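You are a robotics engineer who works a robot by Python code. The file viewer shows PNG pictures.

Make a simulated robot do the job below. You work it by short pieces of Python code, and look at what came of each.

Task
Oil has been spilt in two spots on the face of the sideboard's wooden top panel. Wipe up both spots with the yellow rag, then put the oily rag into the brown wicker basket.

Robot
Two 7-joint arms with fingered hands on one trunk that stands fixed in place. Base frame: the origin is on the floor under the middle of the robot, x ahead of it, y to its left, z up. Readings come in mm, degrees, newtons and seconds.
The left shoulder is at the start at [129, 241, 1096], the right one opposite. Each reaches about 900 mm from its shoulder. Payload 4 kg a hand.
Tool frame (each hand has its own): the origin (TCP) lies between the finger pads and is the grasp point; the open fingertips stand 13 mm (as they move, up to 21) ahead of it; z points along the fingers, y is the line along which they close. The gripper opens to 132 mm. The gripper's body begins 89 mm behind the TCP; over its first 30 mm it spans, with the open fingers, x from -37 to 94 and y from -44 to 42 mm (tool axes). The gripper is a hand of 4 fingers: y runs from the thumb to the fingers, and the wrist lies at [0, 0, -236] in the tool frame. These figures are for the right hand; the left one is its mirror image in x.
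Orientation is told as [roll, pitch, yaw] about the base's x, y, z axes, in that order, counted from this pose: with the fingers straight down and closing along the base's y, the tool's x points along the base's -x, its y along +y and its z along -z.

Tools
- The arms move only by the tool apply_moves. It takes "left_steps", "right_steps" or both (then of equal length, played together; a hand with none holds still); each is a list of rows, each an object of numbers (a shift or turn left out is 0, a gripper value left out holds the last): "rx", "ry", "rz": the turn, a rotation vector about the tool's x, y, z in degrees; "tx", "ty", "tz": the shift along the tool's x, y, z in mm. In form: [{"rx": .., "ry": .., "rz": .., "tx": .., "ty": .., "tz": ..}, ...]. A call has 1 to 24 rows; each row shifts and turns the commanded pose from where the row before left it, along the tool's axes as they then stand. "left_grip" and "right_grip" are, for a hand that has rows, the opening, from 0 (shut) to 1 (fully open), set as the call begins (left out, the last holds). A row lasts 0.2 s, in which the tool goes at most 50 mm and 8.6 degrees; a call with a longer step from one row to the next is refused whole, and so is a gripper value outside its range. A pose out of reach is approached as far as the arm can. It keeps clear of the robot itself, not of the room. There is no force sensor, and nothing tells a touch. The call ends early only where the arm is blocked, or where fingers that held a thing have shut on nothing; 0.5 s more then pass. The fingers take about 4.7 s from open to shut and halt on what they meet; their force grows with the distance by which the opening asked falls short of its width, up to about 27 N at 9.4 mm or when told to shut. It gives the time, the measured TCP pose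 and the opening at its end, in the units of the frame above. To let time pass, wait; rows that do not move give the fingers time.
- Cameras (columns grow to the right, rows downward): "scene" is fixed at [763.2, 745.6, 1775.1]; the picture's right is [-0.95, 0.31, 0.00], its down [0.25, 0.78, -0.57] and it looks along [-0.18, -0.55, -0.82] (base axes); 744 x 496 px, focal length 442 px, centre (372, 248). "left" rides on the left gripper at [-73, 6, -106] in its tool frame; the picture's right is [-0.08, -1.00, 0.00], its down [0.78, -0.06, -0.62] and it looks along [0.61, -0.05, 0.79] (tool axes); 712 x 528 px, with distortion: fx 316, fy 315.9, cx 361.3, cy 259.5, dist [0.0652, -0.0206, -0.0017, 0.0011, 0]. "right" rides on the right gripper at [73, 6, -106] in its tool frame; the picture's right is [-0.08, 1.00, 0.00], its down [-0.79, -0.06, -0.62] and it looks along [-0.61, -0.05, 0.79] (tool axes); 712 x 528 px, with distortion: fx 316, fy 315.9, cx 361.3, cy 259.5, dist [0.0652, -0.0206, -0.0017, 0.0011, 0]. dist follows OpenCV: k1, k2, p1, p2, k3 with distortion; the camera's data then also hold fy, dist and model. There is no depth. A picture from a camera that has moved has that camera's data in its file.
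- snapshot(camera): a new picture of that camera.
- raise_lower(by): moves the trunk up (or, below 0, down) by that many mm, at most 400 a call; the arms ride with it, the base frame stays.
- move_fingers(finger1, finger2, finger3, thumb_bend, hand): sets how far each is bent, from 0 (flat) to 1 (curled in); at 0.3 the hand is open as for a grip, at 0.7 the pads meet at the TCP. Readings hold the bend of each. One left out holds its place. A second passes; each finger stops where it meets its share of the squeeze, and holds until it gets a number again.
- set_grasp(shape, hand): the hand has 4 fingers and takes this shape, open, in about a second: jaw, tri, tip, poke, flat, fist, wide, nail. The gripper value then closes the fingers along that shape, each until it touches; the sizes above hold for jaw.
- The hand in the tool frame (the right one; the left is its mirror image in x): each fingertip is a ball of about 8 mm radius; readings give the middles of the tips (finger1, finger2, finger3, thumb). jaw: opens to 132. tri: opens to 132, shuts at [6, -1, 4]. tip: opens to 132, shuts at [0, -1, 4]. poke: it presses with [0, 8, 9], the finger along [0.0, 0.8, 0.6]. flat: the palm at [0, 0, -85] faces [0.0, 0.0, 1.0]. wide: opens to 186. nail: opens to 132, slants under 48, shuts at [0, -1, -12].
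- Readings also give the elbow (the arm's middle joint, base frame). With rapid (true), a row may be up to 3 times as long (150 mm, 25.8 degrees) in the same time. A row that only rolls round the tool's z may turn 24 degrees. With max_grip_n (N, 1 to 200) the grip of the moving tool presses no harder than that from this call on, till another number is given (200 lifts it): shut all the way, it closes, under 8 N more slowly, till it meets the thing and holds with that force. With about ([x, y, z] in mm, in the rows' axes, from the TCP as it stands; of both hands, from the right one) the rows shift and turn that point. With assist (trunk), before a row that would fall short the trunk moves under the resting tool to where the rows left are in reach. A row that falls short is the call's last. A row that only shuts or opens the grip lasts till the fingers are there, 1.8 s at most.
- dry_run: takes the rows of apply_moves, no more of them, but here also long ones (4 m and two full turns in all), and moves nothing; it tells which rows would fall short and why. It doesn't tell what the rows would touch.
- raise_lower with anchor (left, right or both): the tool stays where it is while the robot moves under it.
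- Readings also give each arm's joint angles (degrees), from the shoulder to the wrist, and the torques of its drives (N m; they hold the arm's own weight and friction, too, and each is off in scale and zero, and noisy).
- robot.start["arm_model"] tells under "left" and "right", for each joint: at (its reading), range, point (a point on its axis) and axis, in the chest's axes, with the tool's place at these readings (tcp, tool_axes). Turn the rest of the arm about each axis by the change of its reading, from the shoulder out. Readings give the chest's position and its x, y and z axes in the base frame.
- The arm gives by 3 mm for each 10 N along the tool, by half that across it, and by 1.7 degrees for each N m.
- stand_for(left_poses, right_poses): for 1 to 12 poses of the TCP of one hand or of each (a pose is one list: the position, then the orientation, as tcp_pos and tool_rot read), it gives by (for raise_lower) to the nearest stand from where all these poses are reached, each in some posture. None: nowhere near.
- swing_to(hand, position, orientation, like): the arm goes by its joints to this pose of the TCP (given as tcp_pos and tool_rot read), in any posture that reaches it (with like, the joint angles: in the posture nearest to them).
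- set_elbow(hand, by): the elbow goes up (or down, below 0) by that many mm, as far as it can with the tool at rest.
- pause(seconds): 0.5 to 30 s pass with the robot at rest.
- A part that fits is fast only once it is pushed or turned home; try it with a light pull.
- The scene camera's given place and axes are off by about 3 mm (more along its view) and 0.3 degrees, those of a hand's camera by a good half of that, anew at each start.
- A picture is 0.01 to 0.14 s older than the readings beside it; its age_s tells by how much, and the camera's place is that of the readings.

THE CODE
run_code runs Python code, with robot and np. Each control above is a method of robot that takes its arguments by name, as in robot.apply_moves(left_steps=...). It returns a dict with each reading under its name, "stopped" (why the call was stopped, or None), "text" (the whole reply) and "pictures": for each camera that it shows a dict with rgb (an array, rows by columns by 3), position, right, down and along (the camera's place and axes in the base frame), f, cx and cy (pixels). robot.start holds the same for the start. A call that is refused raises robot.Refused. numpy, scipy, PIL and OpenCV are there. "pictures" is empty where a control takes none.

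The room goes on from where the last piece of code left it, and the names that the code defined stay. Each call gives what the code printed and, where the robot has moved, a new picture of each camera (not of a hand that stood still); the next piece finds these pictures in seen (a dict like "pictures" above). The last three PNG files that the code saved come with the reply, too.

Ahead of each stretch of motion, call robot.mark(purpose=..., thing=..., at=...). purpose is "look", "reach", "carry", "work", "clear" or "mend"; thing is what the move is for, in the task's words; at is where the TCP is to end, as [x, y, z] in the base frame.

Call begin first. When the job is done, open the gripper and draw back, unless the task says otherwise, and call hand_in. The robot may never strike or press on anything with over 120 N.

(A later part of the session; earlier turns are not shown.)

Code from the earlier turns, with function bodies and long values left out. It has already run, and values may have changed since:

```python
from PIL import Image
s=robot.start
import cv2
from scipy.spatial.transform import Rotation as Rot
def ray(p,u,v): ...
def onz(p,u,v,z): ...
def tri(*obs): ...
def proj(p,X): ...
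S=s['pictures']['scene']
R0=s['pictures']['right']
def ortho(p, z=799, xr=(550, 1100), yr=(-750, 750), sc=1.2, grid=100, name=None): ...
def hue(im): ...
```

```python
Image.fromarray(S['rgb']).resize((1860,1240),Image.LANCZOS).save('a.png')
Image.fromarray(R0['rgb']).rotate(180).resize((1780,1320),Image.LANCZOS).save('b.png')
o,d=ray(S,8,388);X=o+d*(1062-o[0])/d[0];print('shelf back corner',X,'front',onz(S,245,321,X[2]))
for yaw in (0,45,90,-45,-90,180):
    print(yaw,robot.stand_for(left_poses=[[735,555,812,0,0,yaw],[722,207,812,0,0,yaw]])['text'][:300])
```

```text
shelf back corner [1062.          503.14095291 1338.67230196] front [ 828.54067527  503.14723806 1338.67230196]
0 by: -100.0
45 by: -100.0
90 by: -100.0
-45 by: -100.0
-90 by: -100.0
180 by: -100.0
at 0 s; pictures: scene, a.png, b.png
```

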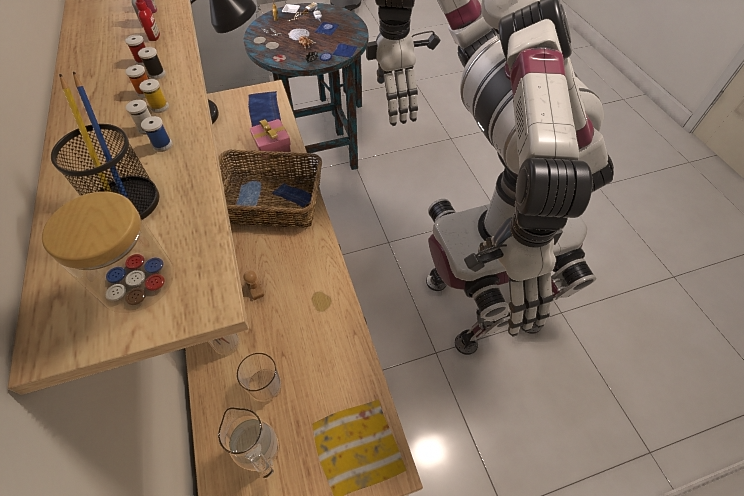

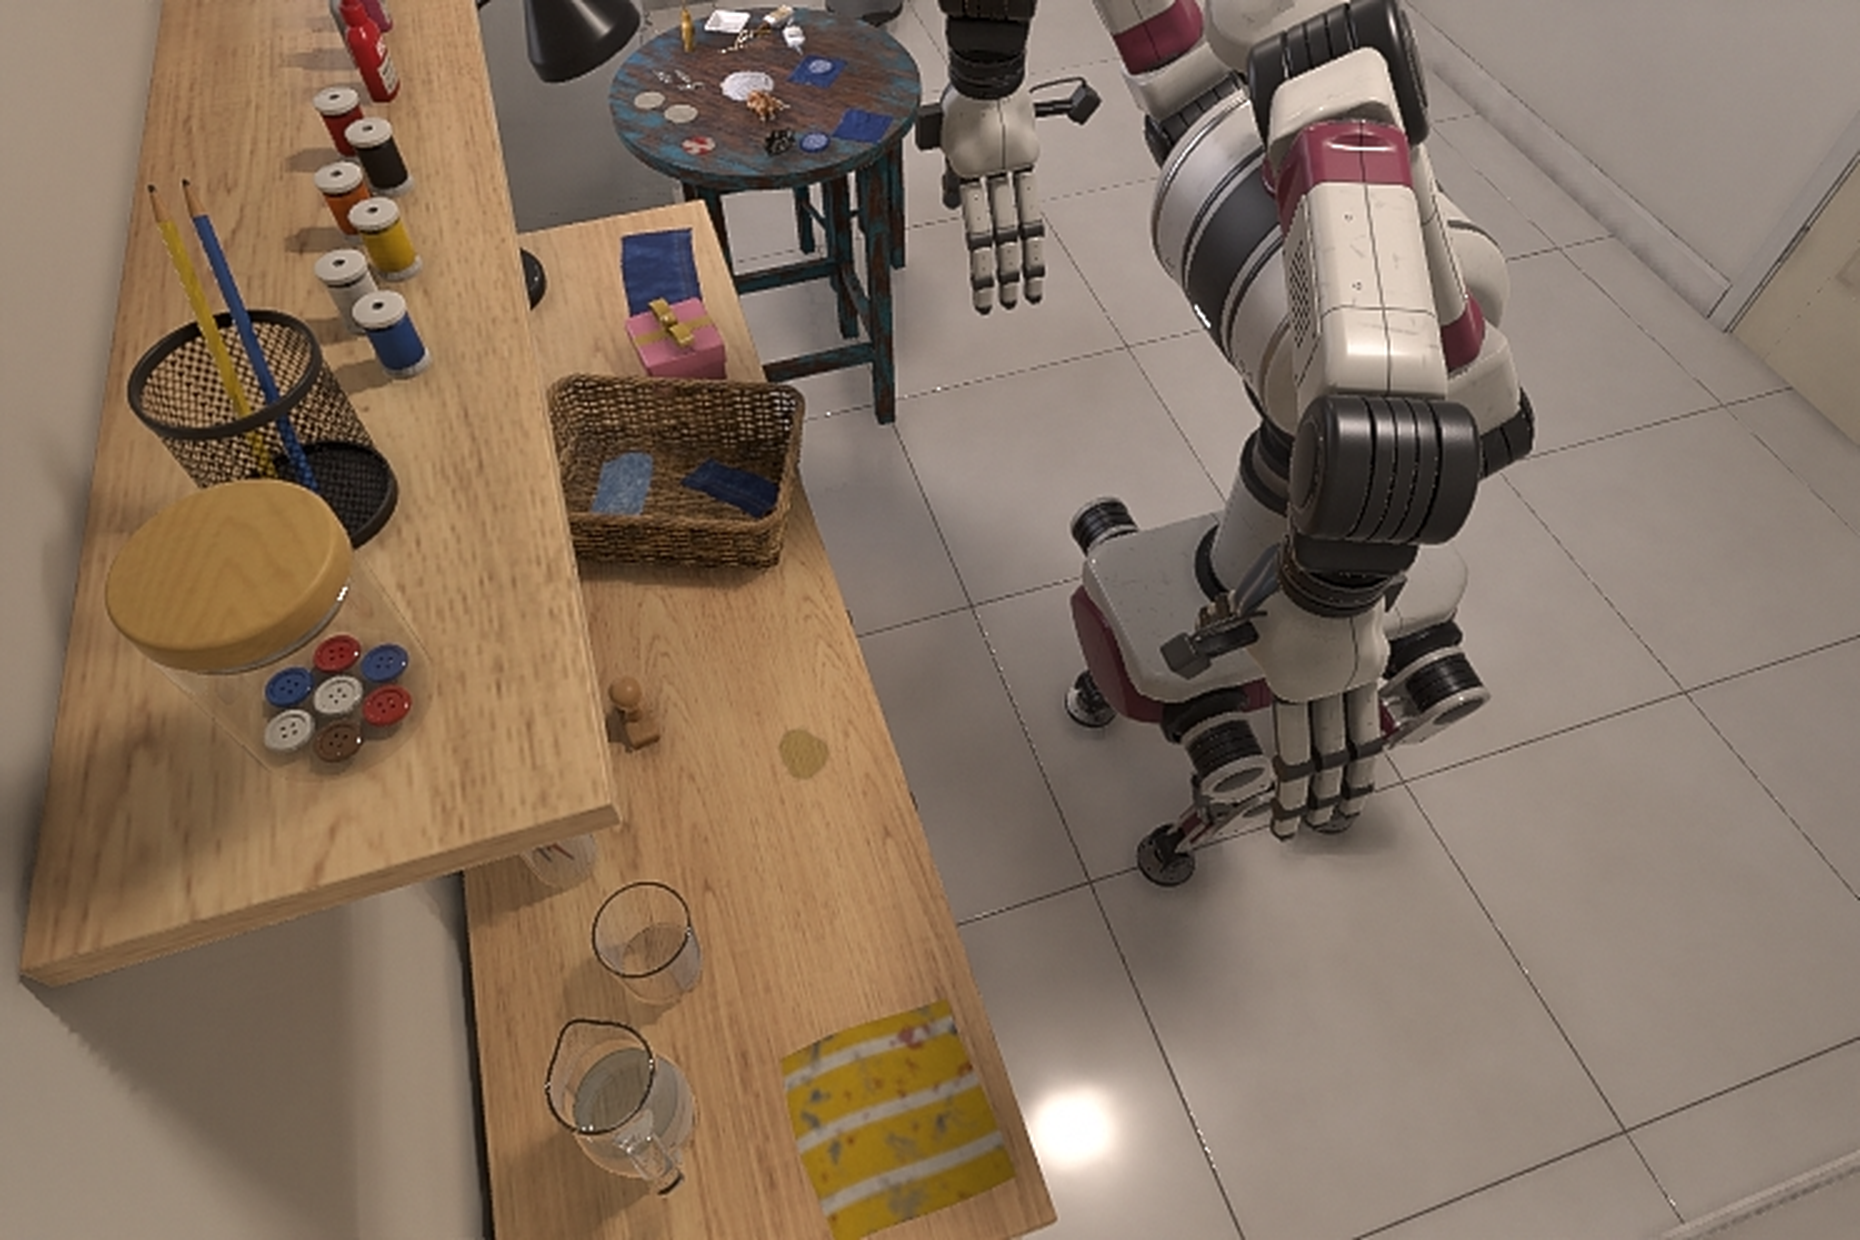

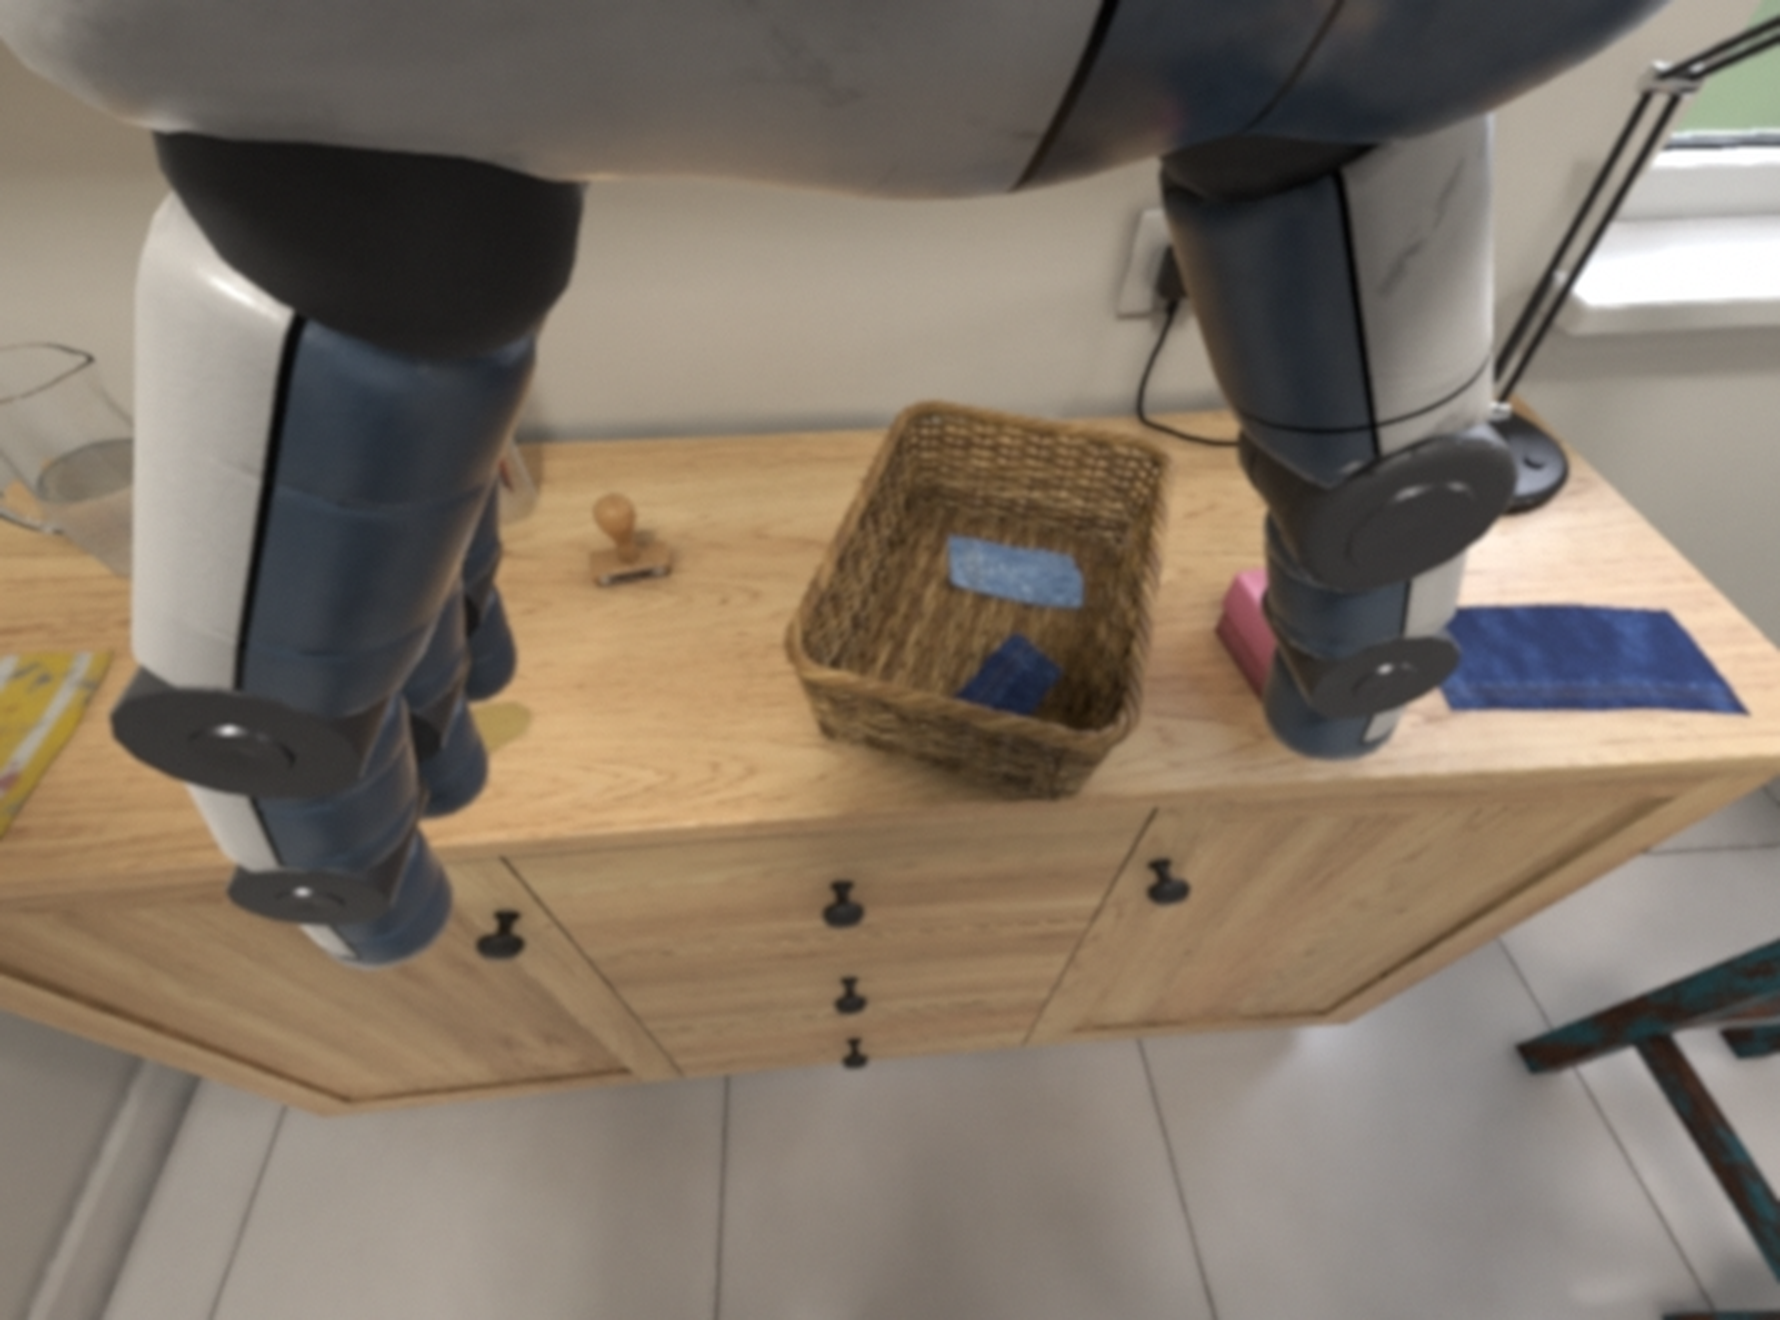

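```python
print(tri((S,308.7,211),(R0,394,264)), tri((S,170+595/4,60+388/4),(R0,660/2.5,130+262/2.5)), tri((S,170+215/4,60+372/4),(R0,620/2.5,130+535/2.5)))
a=ortho(S,z=905,xr=(580,1020),yr=(-400,50),sc=2,grid=50);b=ortho(R0,z=905,xr=(580,1020),yr=(-400,50),sc=2,grid=50)
Image.fromarray(np.hstack([a,b])).save('a.png')
R_0=np.diag([-1.,1,-1])
def Rm(rpy): return Rot.from_euler('xyz',rpy,degrees=True).as_matrix()@R_0
def rows_from(p0,r0,poses):
    rows=[];p=np.array(p0,float);R=r0
    for q,Q in poses:
        t=R.T@(np.array(q,float)-p);r=Rot.from_matrix(R.T@Q).as_rotvec(degrees=True)
        rows.append(dict(tx=float(t[0]),ty=float(t[1]),tz=float(t[2]),rx=float(r[0]),ry=float(r[1]),rz=float(r[2])))
        p=np.array(q,float);R=Q
    return rows
print(robot.stand_for(left_poses=[[735,555,812,0,0,0],[735,555,900,0,0,0],[722,207,812,0,0,0],[760,-140,1020,0,-20,-20],[770,-150,900,0,-15,-20]])['text'])
print(robot.dry_run(left_steps=rows_from(s['left_tcp_pos'],Rm(s['left_tool_rot']),[([735,555,900],Rm([0,0,0])),([735,555,812],Rm([0,0,0])),([722,207,812],Rm([0,0,0]))]))['text'])
```

```text
(array([690.3, -11.9, 886.7]), [np.float64(0.5), np.float64(0.5)]) (array([ 617.5, -192.1,  894.2]), [np.float64(0.9), np.float64(0.9)]) (array([ 872.1, -297.4,  884.4]), [np.float64(3.7), np.float64(3.7)])
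by: None
left hand would fall short: row 1, 2 (row 1: the arm is stretched; short by 26.0 mm and 0.0 degrees; another posture of the arm reaches the last pose; with assist the robot looks for a place from which the rows are in reach)
left fingertips at the last pose, as now bent (base frame): [[745.0, 281.0, 807.0], [722.0, 281.0, 807.0], [699.0, 281.0, 807.0], [722.0, 131.0, 808.0]]
at 0 s; pictures: scene, a.png
```

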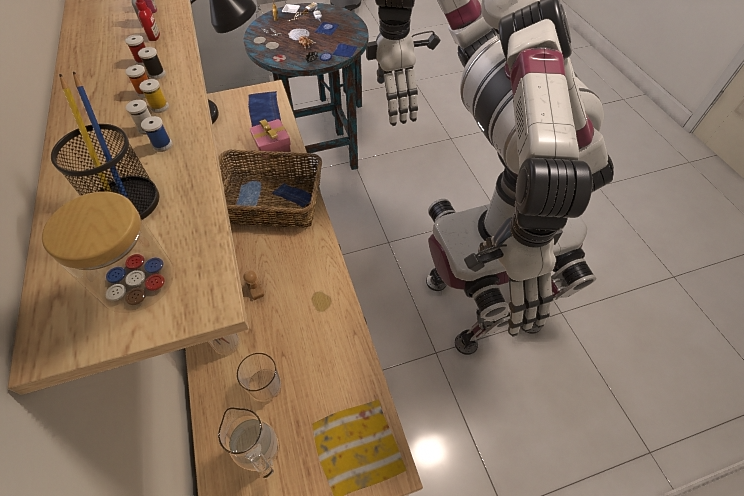

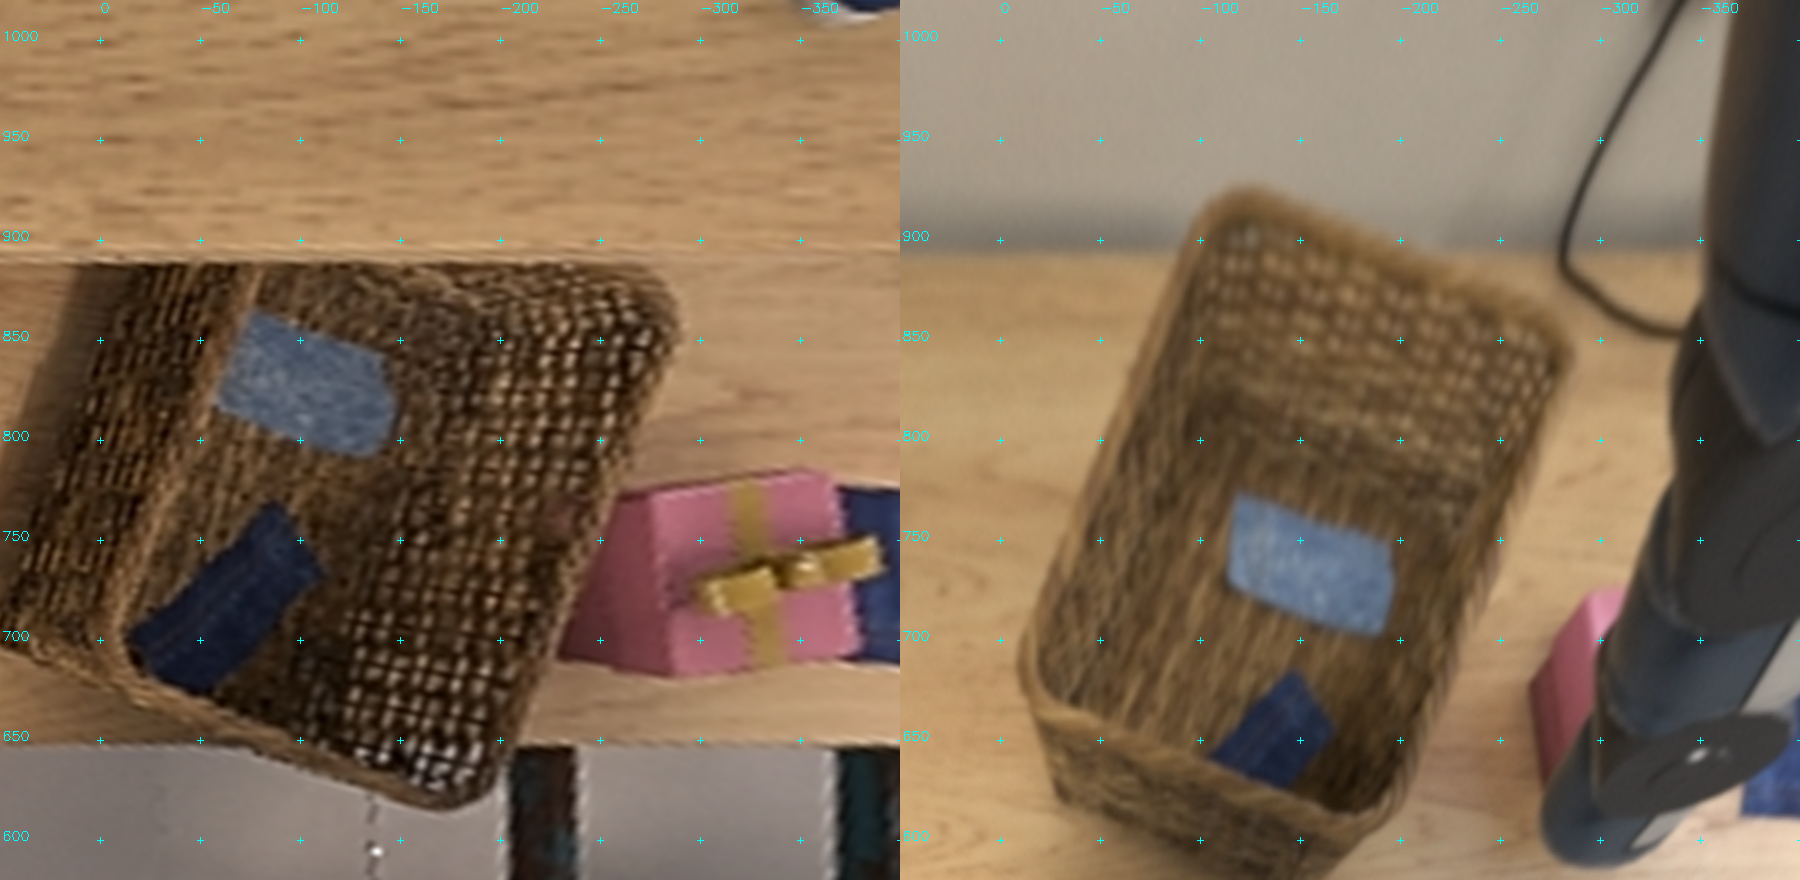

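```python
for q in ([750,-140,1010,-20,-30,0],[750,-140,1010,-25,-35,0],[740,-130,1000,-15,-25,0],[750,-135,920,-15,-25,0],[740,-130,900,-10,-15,0]):
    print(q,robot.stand_for(left_poses=[[735,555,812,0,0,0],[735,555,880,0,0,0],[722,207,812,0,0,0],q])['text'])
```

```text
[750, -140, 1010, -20, -30, 0] by: None
[750, -140, 1010, -25, -35, 0] by: None
[740, -130, 1000, -15, -25, 0] by: None
[750, -135, 920, -15, -25, 0] by: None
[740, -130, 900, -10, -15, 0] by: None
at 0 s; pictures: scene
```

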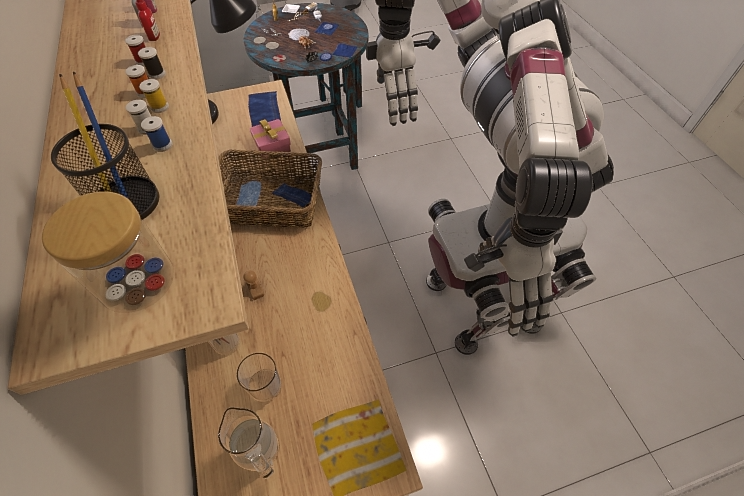

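```python
for q in ([735,555,880,0,0,0],[735,555,850,0,0,0],[735,555,830,0,0,0],[730,555,812,0,0,0],[720,550,812,0,0,0],[735,555,812,0,-5,0],[735,555,812,0,-10,0],[722,207,812,0,0,0],[750,-140,1010,-20,-30,0],[750,-140,1010,-25,-35,0],[740,-130,1000,-15,-25,0],[750,-135,920,-15,-25,0],[740,-130,900,-10,-15,0]):
    print(q,robot.stand_for(left_poses=[q])['text'])
```

```text
[735, 555, 880, 0, 0, 0] by: None
[735, 555, 850, 0, 0, 0] by: -100.0
[735, 555, 830, 0, 0, 0] by: -100.0
[730, 555, 812, 0, 0, 0] by: -100.0
[720, 550, 812, 0, 0, 0] by: -100.0
[735, 555, 812, 0, -5, 0] by: -100.0
[735, 555, 812, 0, -10, 0] by: -100.0
[722, 207, 812, 0, 0, 0] by: -100.0
[750, -140, 1010, -20, -30, 0] by: 0.0
[750, -140, 1010, -25, -35, 0] by: 100.0
[740, -130, 1000, -15, -25, 0] by: 0.0
[750, -135, 920, -15, -25, 0] by: 0.0
[740, -130, 900, -10, -15, 0] by: None
at 0 s; pictures: scene
```

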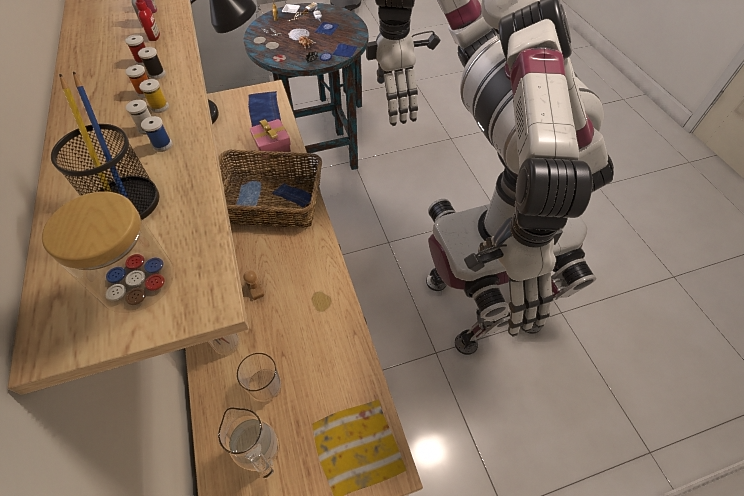

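```python
robot.mark(purpose="reach",thing="yellow rag",at=[732,556,815])
r=robot.raise_lower(by=-108)
print(r['text'])
```

```text
time_s: 1.4
left_tcp_pos: [470.5, 461.9, 1033.2]
left_tool_rot: [0.0, 7.5, 0.1]
left_opening: 132.1
left_shape: jaw
left_bend: [0.3, 0.3, 0.3, 0.3]
left_fingertips: [[-23.0, 74.5, 5.1], [-0.4, 74.0, 5.2], [23.4, 73.8, 5.7], [-0.3, -75.1, 3.4]]
left_joint angles: [169.8, -18.1, -73.6, 102.4, 36.0, -85.7, 16.3]
left_joint torques: [11.29, -0.93, -4.49, -5.61, 0.07, 0.13, 0.05]
left_elbow: [399.1, 163.3, 1277.7]
left hand out of reach, approached as far as the arm can: row 1 (row 1: the arm would meet the robot's body; short by 44.0 mm and 0.0 degrees)
right_tcp_pos: [453.7, -45.3, 1100.8]
right_tool_rot: [0.3, -0.4, 0.0]
right_opening: 132.1
right_shape: jaw
right_bend: [0.3, 0.3, 0.3, 0.3]
right_fingertips: [[23.2, 73.8, 4.4], [0.0, 73.9, 5.4], [-22.2, 74.3, 4.3], [-0.3, -75.5, 3.6]]
right_joint angles: [169.7, 23.7, 87.2, 103.2, 138.4, 95.9, 171.2]
right_joint torques: [8.89, 0.34, 4.11, -4.94, -0.16, -0.06, -0.08]
right_elbow: [390.6, -349.4, 1276.1]
trunk travel left (down, up): [-50.0, 302.0]
chest position: [155.9, 0.1, 1039.0]
chest axes: [[0.8688, 0.0, -0.4952], [0.0, 1.0, 0.0001], [0.4952, -0.0001, 0.8688]]
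the left hand was carried 31.0 mm aside
at 1 s; pictures: scene, right, left
```

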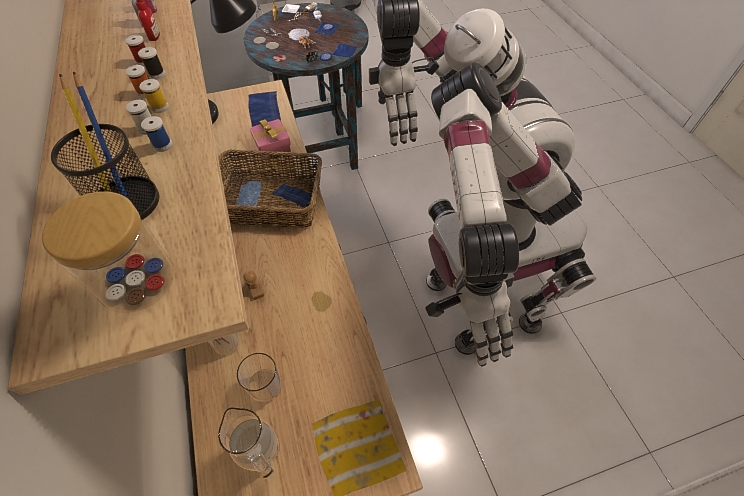

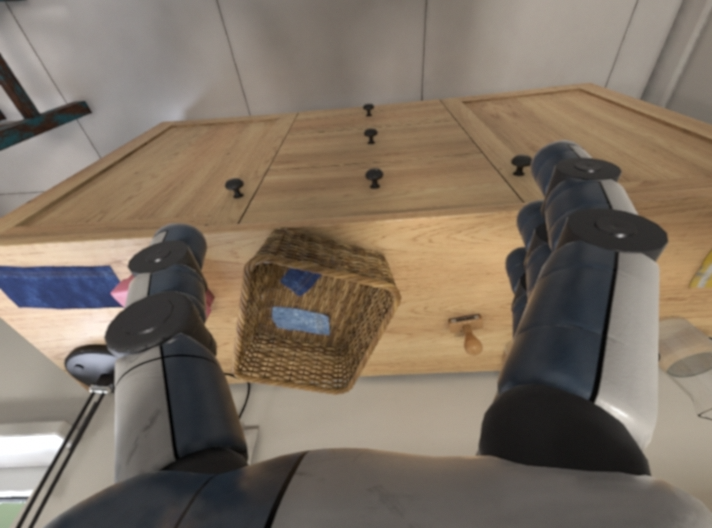

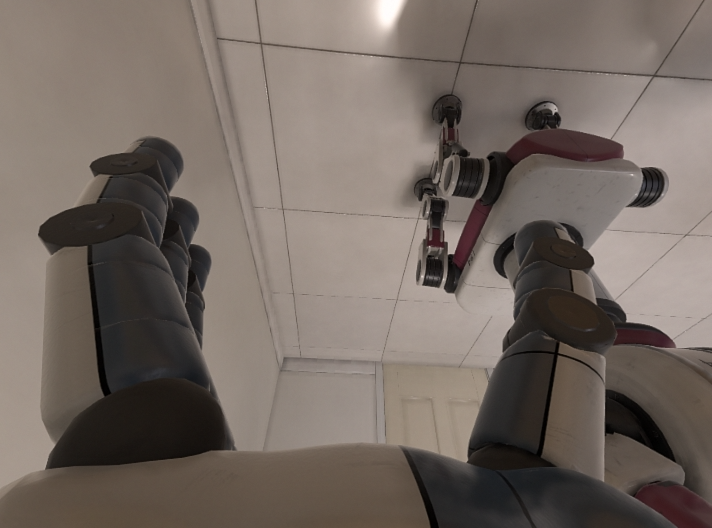

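```python
R1=seen['right']
ortho(R1,name='a.png')
def dry(poses,st):
    return robot.dry_run(left_steps=rows_from(st['left_tcp_pos'],Rm(st['left_tool_rot']),[(q[:3],Rm(q[3:])) for q in poses]))['text']
print(dry([[600,510,960,0,0,0],[690,545,890,0,0,0],[725,556,850,0,0,0],[732,556,830,0,0,0],[732,556,810,0,0,0],[728,520,850,0,0,0],[722,400,860,0,0,0],[722,280,812,0,0,0],[722,130,812,0,0,0],[700,100,980,-5,-15,0],[750,-140,1000,-20,-28,0],[765,-150,910,-15,-25,0]],r))
```

```text
left hand would fall short: row 8 (row 8: the arm would meet the robot's body; short by 80.0 mm and 0.0 degrees; another posture of the arm reaches the last pose; with assist the robot looks for a place from which the rows are in reach)
left fingertips at the last pose, as now bent (base frame): [[797.0, -80.0, 892.0], [776.0, -80.0, 882.0], [755.0, -80.0, 873.0], [759.0, -225.0, 918.0]]
at 1 s; pictures: scene, a.png
```

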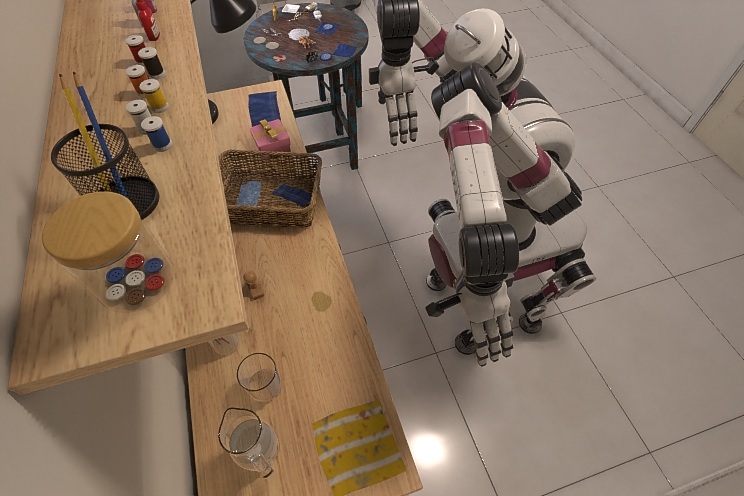

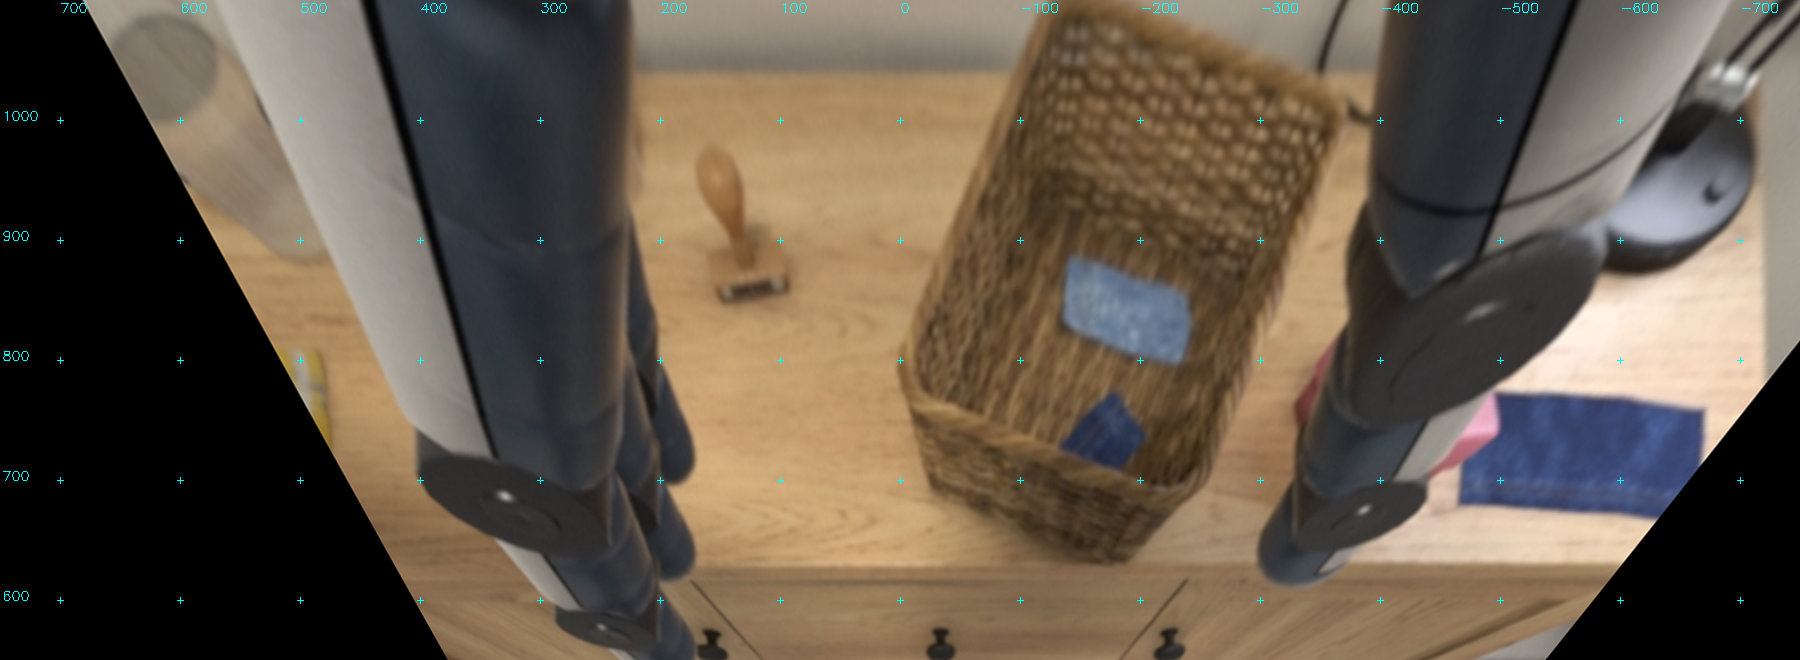

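```python
from scipy.optimize import least_squares
AM=s['arm_model']['left']
def fk(q,st):
    T=np.eye(4);pts=[]
    for i in range(7):
        a=np.array(AM['axis'][i]);a/=np.linalg.norm(a);p=np.array(AM['point'][i])
        pts.append(T[:3,:3]@p+T[:3,3])
        Rr=Rot.from_rotvec(a*np.radians(q[i]-AM['at'][i])).as_matrix()
        M=np.eye(4);M[:3,:3]=Rr;M[:3,3]=p-Rr@p;T=T@M
    C=np.array(st['chest axes']).T;c=np.array(st['chest position'])
    tcp=C@(T[:3,:3]@np.array(AM['tcp'])+T[:3,3])+c
    R=C@T[:3,:3]@np.array(AM['tool_axes']).T
    return tcp,R,np.array([C@p+c for p in pts])
t,R,pts=fk(r['left_joint angles'],r);print(t,Rot.from_matrix(R@R_0).as_euler('xyz',degrees=True),pts[[1,3,5]])
def swivel(pts):
    S_,E,W=pts[1],pts[3],pts[5];u=(W-S_)/np.linalg.norm(W-S_)
    up=np.array([0,0,1.])-u*u[2];up/=np.linalg.norm(up);out=np.cross(up,u)
    e=E-S_;return np.degrees(np.arctan2(e@out,e@up))
print('swivel now',swivel(pts))
lo,hi=np.array(AM['range']).T
def ik(pose,sw,q0,st):
    def f(q):
        t,R,pts=fk(q,st)
        return np.r_[t-pose[:3],5*Rot.from_matrix(R.T@Rm(pose[3:])).as_rotvec(degrees=True),0.3*(swivel(pts)-sw)]
    o=least_squares(f,np.clip(q0,lo+.1,hi-.1),bounds=(lo,hi));return o.x,np.linalg.norm(o.fun)
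for sw in (0,30,55):
    q=np.array(r['left_joint angles'])
    for P in [[690,545,890,0,0,0],[732,556,812,0,0,0],[722,280,812,0,0,0],[722,130,812,0,0,0],[750,-140,1000,-20,-28,0],[765,-150,910,-15,-25,0]]:
        q,e=ik(np.array(P,float),sw,q,r);print(sw,P,q.round(0),round(e,1),fk(q,r)[2][3].round(0))
```

```text
[ 469.09752726  462.6929882  1033.66658828] [0.07218929 7.60485403 0.02170231] [[ 173.276       241.3        1029.12012   ]
 [ 394.9041198   162.37433294 1280.91789713]
 [ 500.29178227  462.40765948 1267.95895822]]
swivel now -52.91093065389746
0 [690, 545, 890, 0, 0, 0] [161.  24. -19.  58.  -0. -69.  60.] 0.0 [ 425.  390. 1211.]
0 [732, 556, 812, 0, 0, 0] [143.  27. -11.  40.  -0. -71.  61.] 0.0 [ 462.  404. 1123.]
0 [722, 280, 812, 0, 0, 0] [159.   3.  -3.  78.  -0. -51.  86.] 0.0 [ 457.  261. 1224.]
0 [722, 130, 812, 0, 0, 0] [158.  -9.   7.  75.  -0. -53. 101.] 0.0 [ 457.  184. 1216.]
0 [750, -140, 1000, -20, -28, 0] [170. -16.  34.  67. -12. -39. 124.] 3.3 [ 401.  131. 1264.]
0 [765, -150, 910, -15, -25, 0] [161. -23.  28.  60. -12. -38. 127.] 2.2 [ 426.   94. 1212.]
30 [690, 545, 890, 0, 0, 0] [163.  38.   6.  58. -31. -73.  75.] 0.0 [ 394.  448. 1194.]
30 [732, 556, 812, 0, 0, 0] [143.  37.  17.  40. -31. -74.  71.] 0.0 [ 442.  441. 1111.]
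30 [722, 280, 812, 0, 0, 0] [156.  21.  22.  78. -36. -57. 109.] 0.0 [ 451.  353. 1199.]
30 [722, 130, 812, 0, 0, 0] [152.   8.  32.  75. -36. -59. 123.] 0.0 [ 475.  270. 1192.]
30 [750, -140, 1000, -20, -28, 0] [163.  -8.  49.  67. -39. -43. 140.] 0.0 [ 431.  170. 1247.]
30 [765, -150, 910, -15, -25, 0] [154. -14.  45.  60. -43. -44. 143.] 0.0 [ 457.  136. 1194.]
55 [690, 545, 890, 0, 0, 0] [157.  49.  32.  58. -55. -82.  84.] 0.0 [ 378.  488. 1155.]
55 [732, 556, 812, 0, 0, 0] [137.  44.  45.  40. -56. -80.  78.] 0.0 [ 430.  464. 1087.]
55 [722, 280, 812, 0, 0, 0] [146.  33.  47.  78. -61. -70. 121.] 0.0 [ 449.  412. 1145.]
55 [722, 130, 812, 0, 0, 0] [142.  18.  54.  75. -60. -70. 135.] 0.0 [ 488.  325. 1141.]
55 [750, -140, 1000, -20, -28, 0] [152.  -1.  69.  67. -67. -55. 151.] 0.0 [ 469.  205. 1203.]
55 [765, -150, 910, -15, -25, 0] [144.  -7.  66.  60. -71. -55. 152.] 0.0 [ 486.  170. 1154.]
at 1 s; pictures: none, as the robot has not moved
```

```python
q0=np.array(r['left_joint angles'])
P=np.array([705,552,895,0,0,0.])
q1,e=ik(P,42,np.array([160,40,15,55,-40,-75,78.]),r);print(q1.round(1),e)
for a in np.linspace(0,1,11):
    t,R,pts=fk(q0+(q1-q0)*a,r)
    print(round(a,1),t.round(0),Rot.from_matrix(R@R_0).as_euler('xyz',degrees=True).round(0),pts[3].round(0),pts[5].round(0))
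```

```text
[156.4  41.6  21.2  49.9 -42.1 -80.   77. ] 2.0681362173104e-13
0.0 [ 469.  463. 1034.] [0. 8. 0.] [ 395.  162. 1281.] [ 500.  462. 1268.]
0.1 [478. 469. 998.] [-3. 17. -3.] [ 408.  196. 1277.] [ 546.  478. 1224.]
0.2 [491. 473. 965.] [-5. 23. -7.] [ 419.  229. 1271.] [ 586.  485. 1181.]
0.3 [509. 476. 936.] [ -7.  28. -11.] [ 427.  262. 1262.] [ 621.  485. 1144.]
0.4 [532. 478. 910.] [ -8.  29. -15.] [ 432.  294. 1251.] [ 650.  481. 1114.]
0.5 [559. 478. 889.] [ -8.  28. -17.] [ 434.  324. 1238.] [ 675.  476. 1095.]
0.6 [590. 480. 874.] [ -6.  25. -18.] [ 433.  354. 1225.] [ 694.  474. 1087.]
0.7 [623. 485. 868.] [ -4.  21. -17.] [ 430.  383. 1210.] [ 708.  478. 1088.]
0.8 [656. 497. 870.] [ -2.  14. -13.] [ 423.  410. 1195.] [ 715.  492. 1098.]
0.9 [684. 518. 879.] [-1.  7. -8.] [ 414.  436. 1180.] [ 715.  517. 1114.]
1.0 [705. 552. 895.] [-0.  0.  0.] [ 402.  461. 1164.] [ 705.  552. 1131.]
at 1 s; pictures: none, as the robot has not moved
```

```python
robot.mark(purpose="reach",thing="yellow rag",at=[732,556,820])
r=robot.swing_to(hand='left',position=[705,552,895],orientation=[0,0,0],like=[float(x) for x in q1])
print(r['text'])
```

```text
time_s: 5.0
left_tcp_pos: [706.0, 552.7, 891.6]
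left_tool_rot: [-0.1, 0.2, -0.1]
left_opening: 132.1
left_shape: jaw
left_bend: [0.3, 0.3, 0.3, 0.3]
left_fingertips: [[-23.0, 74.5, 5.1], [-0.4, 74.0, 5.2], [23.4, 73.8, 5.7], [-0.3, -75.1, 3.4]]
left_joint angles: [158.4, 40.8, 17.5, 51.1, -39.2, -79.0, 76.1]
left_joint torques: [18.27, -7.99, 3.95, -5.42, -0.03, 0.04, 0.05]
left_elbow: [406.7, 461.2, 1169.2]
right_tcp_pos: [457.2, -44.6, 1094.8]
right_tool_rot: [-0.1, 0.2, 0.0]
right_opening: 132.1
right_shape: jaw
right_bend: [0.3, 0.3, 0.3, 0.3]
right_fingertips: [[23.2, 73.8, 4.4], [0.0, 73.9, 5.4], [-22.2, 74.3, 4.3], [-0.3, -75.5, 3.6]]
right_joint angles: [169.6, 23.5, 87.4, 103.1, 138.3, 96.2, 171.3]
right_joint torques: [11.68, 0.74, 5.48, -4.8, 0.11, 0.07, -0.03]
right_elbow: [393.7, -351.6, 1271.9]
trunk travel left (down, up): [-50.0, 302.0]
chest position: [162.0, -0.8, 1036.5]
chest axes: [[0.8643, 0.0, -0.503], [0.0, 1.0, -0.0001], [0.503, 0.0001, 0.8643]]
at 5 s; pictures: scene, right, left
```

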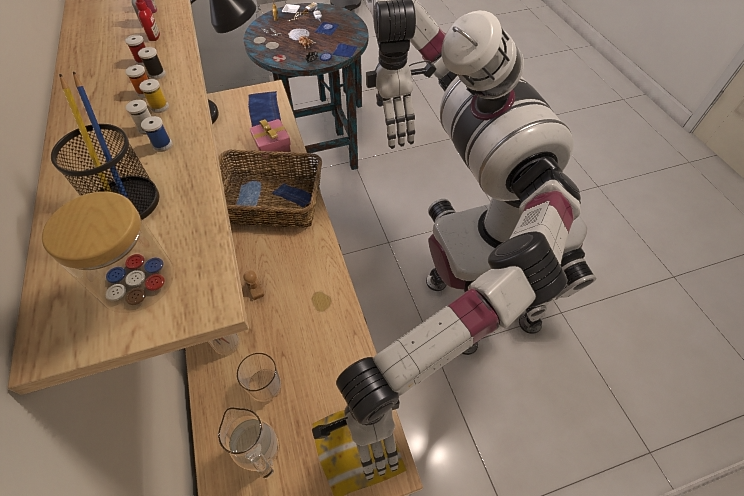

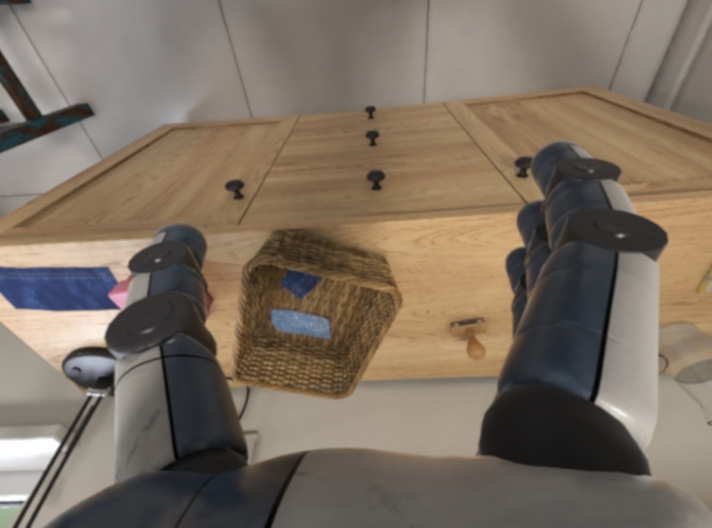

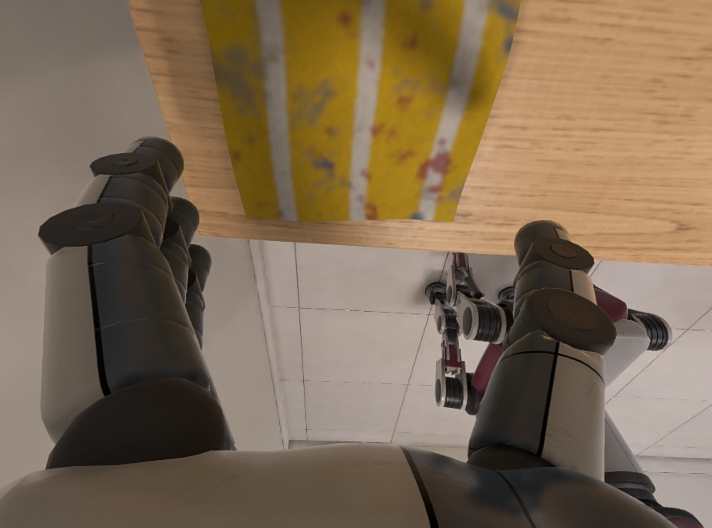

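```python
L1=seen['left']
kw=dict(xr=(610,830),yr=(440,690),sc=3.5,grid=50)
a=ortho(S,z=799,**kw);b=ortho(L1,z=799,**kw)
Image.fromarray(np.hstack([a,b])).save('a.png')
Image.fromarray(L1['rgb']).crop((120,0,712,300)).resize((1776,900),Image.LANCZOS).save('b.png')
def match(pa,pb,x,y,z=799,w=16,sr=14,sc=2):
    A=ortho(pa,z=z,xr=(x-w,x+w),yr=(y-w,y+w),sc=sc,grid=0)
    B=ortho(pb,z=z,xr=(x-w-sr,x+w+sr),yr=(y-w-sr,y+w+sr),sc=sc,grid=0)
    m=cv2.matchTemplate(cv2.GaussianBlur(B,(0,0),2),A,cv2.TM_CCOEFF_NORMED);_,mx,_,l=cv2.minMaxLoc(m)
    xb=x+sr-l[1]/sc;yb=y+sr-l[0]/sc
    ua=proj(pa,[x,y,z]);ub=proj(pb,[xb,yb,z])
    return round(mx,2),(xb-x,yb-y),tri((pa,*ua),(pb,*ub))
for x,y in [(655,629),(663,480),(666,541),(703,501),(697,575),(740,618),(732,580),(722,541),(770,560),(780,488),(655,600)]:
    print((x,y),match(S,L1,x,y))
```

```text
(655, 629) (0.97, (-1.0, 3.5), (array([656.2, 630.2, 803.6]), [np.float64(0.9), np.float64(0.9)]))
(663, 480) (0.93, (0.0, 3.5), (array([662.6, 481.4, 798.1]), [np.float64(1.7), np.float64(1.7)]))
(666, 541) (0.93, (-0.5, 3.5), (array([666.9, 543.2, 802.5]), [np.float64(1.6), np.float64(1.6)]))
(703, 501) (0.97, (-1.0, 3.5), (array([703.1, 503.5, 802.1]), [np.float64(1.8), np.float64(1.8)]))
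(697, 575) (0.89, (-1.0, 3.5), (array([698.2, 577. , 806. ]), [np.float64(1.1), np.float64(1.1)]))
(740, 618) (0.93, (-0.5, 3.5), (array([740.6, 619. , 806.4]), [np.float64(0.4), np.float64(0.4)]))
(732, 580) (0.88, (-1.5, 4.5), (array([733. , 582.5, 811.7]), [np.float64(0.7), np.float64(0.7)]))
(722, 541) (0.99, (-1.0, 3.5), (array([723.1, 544.1, 808.5]), [np.float64(1.3), np.float64(1.3)]))
(770, 560) (0.88, (-14.0, 3.0), (array([765.2, 564.8, 838.8]), [np.float64(5.3), np.float64(5.3)]))
(780, 488) (0.51, (-13.5, 1.5), (array([774.9, 511.8, 874.7]), [np.float64(5.4), np.float64(5.4)]))
(655, 600) (0.96, (-0.5, 3.5), (array([656.3, 601.6, 803.2]), [np.float64(1.3), np.float64(1.3)]))
at 5 s; pictures: a.png, b.png
```

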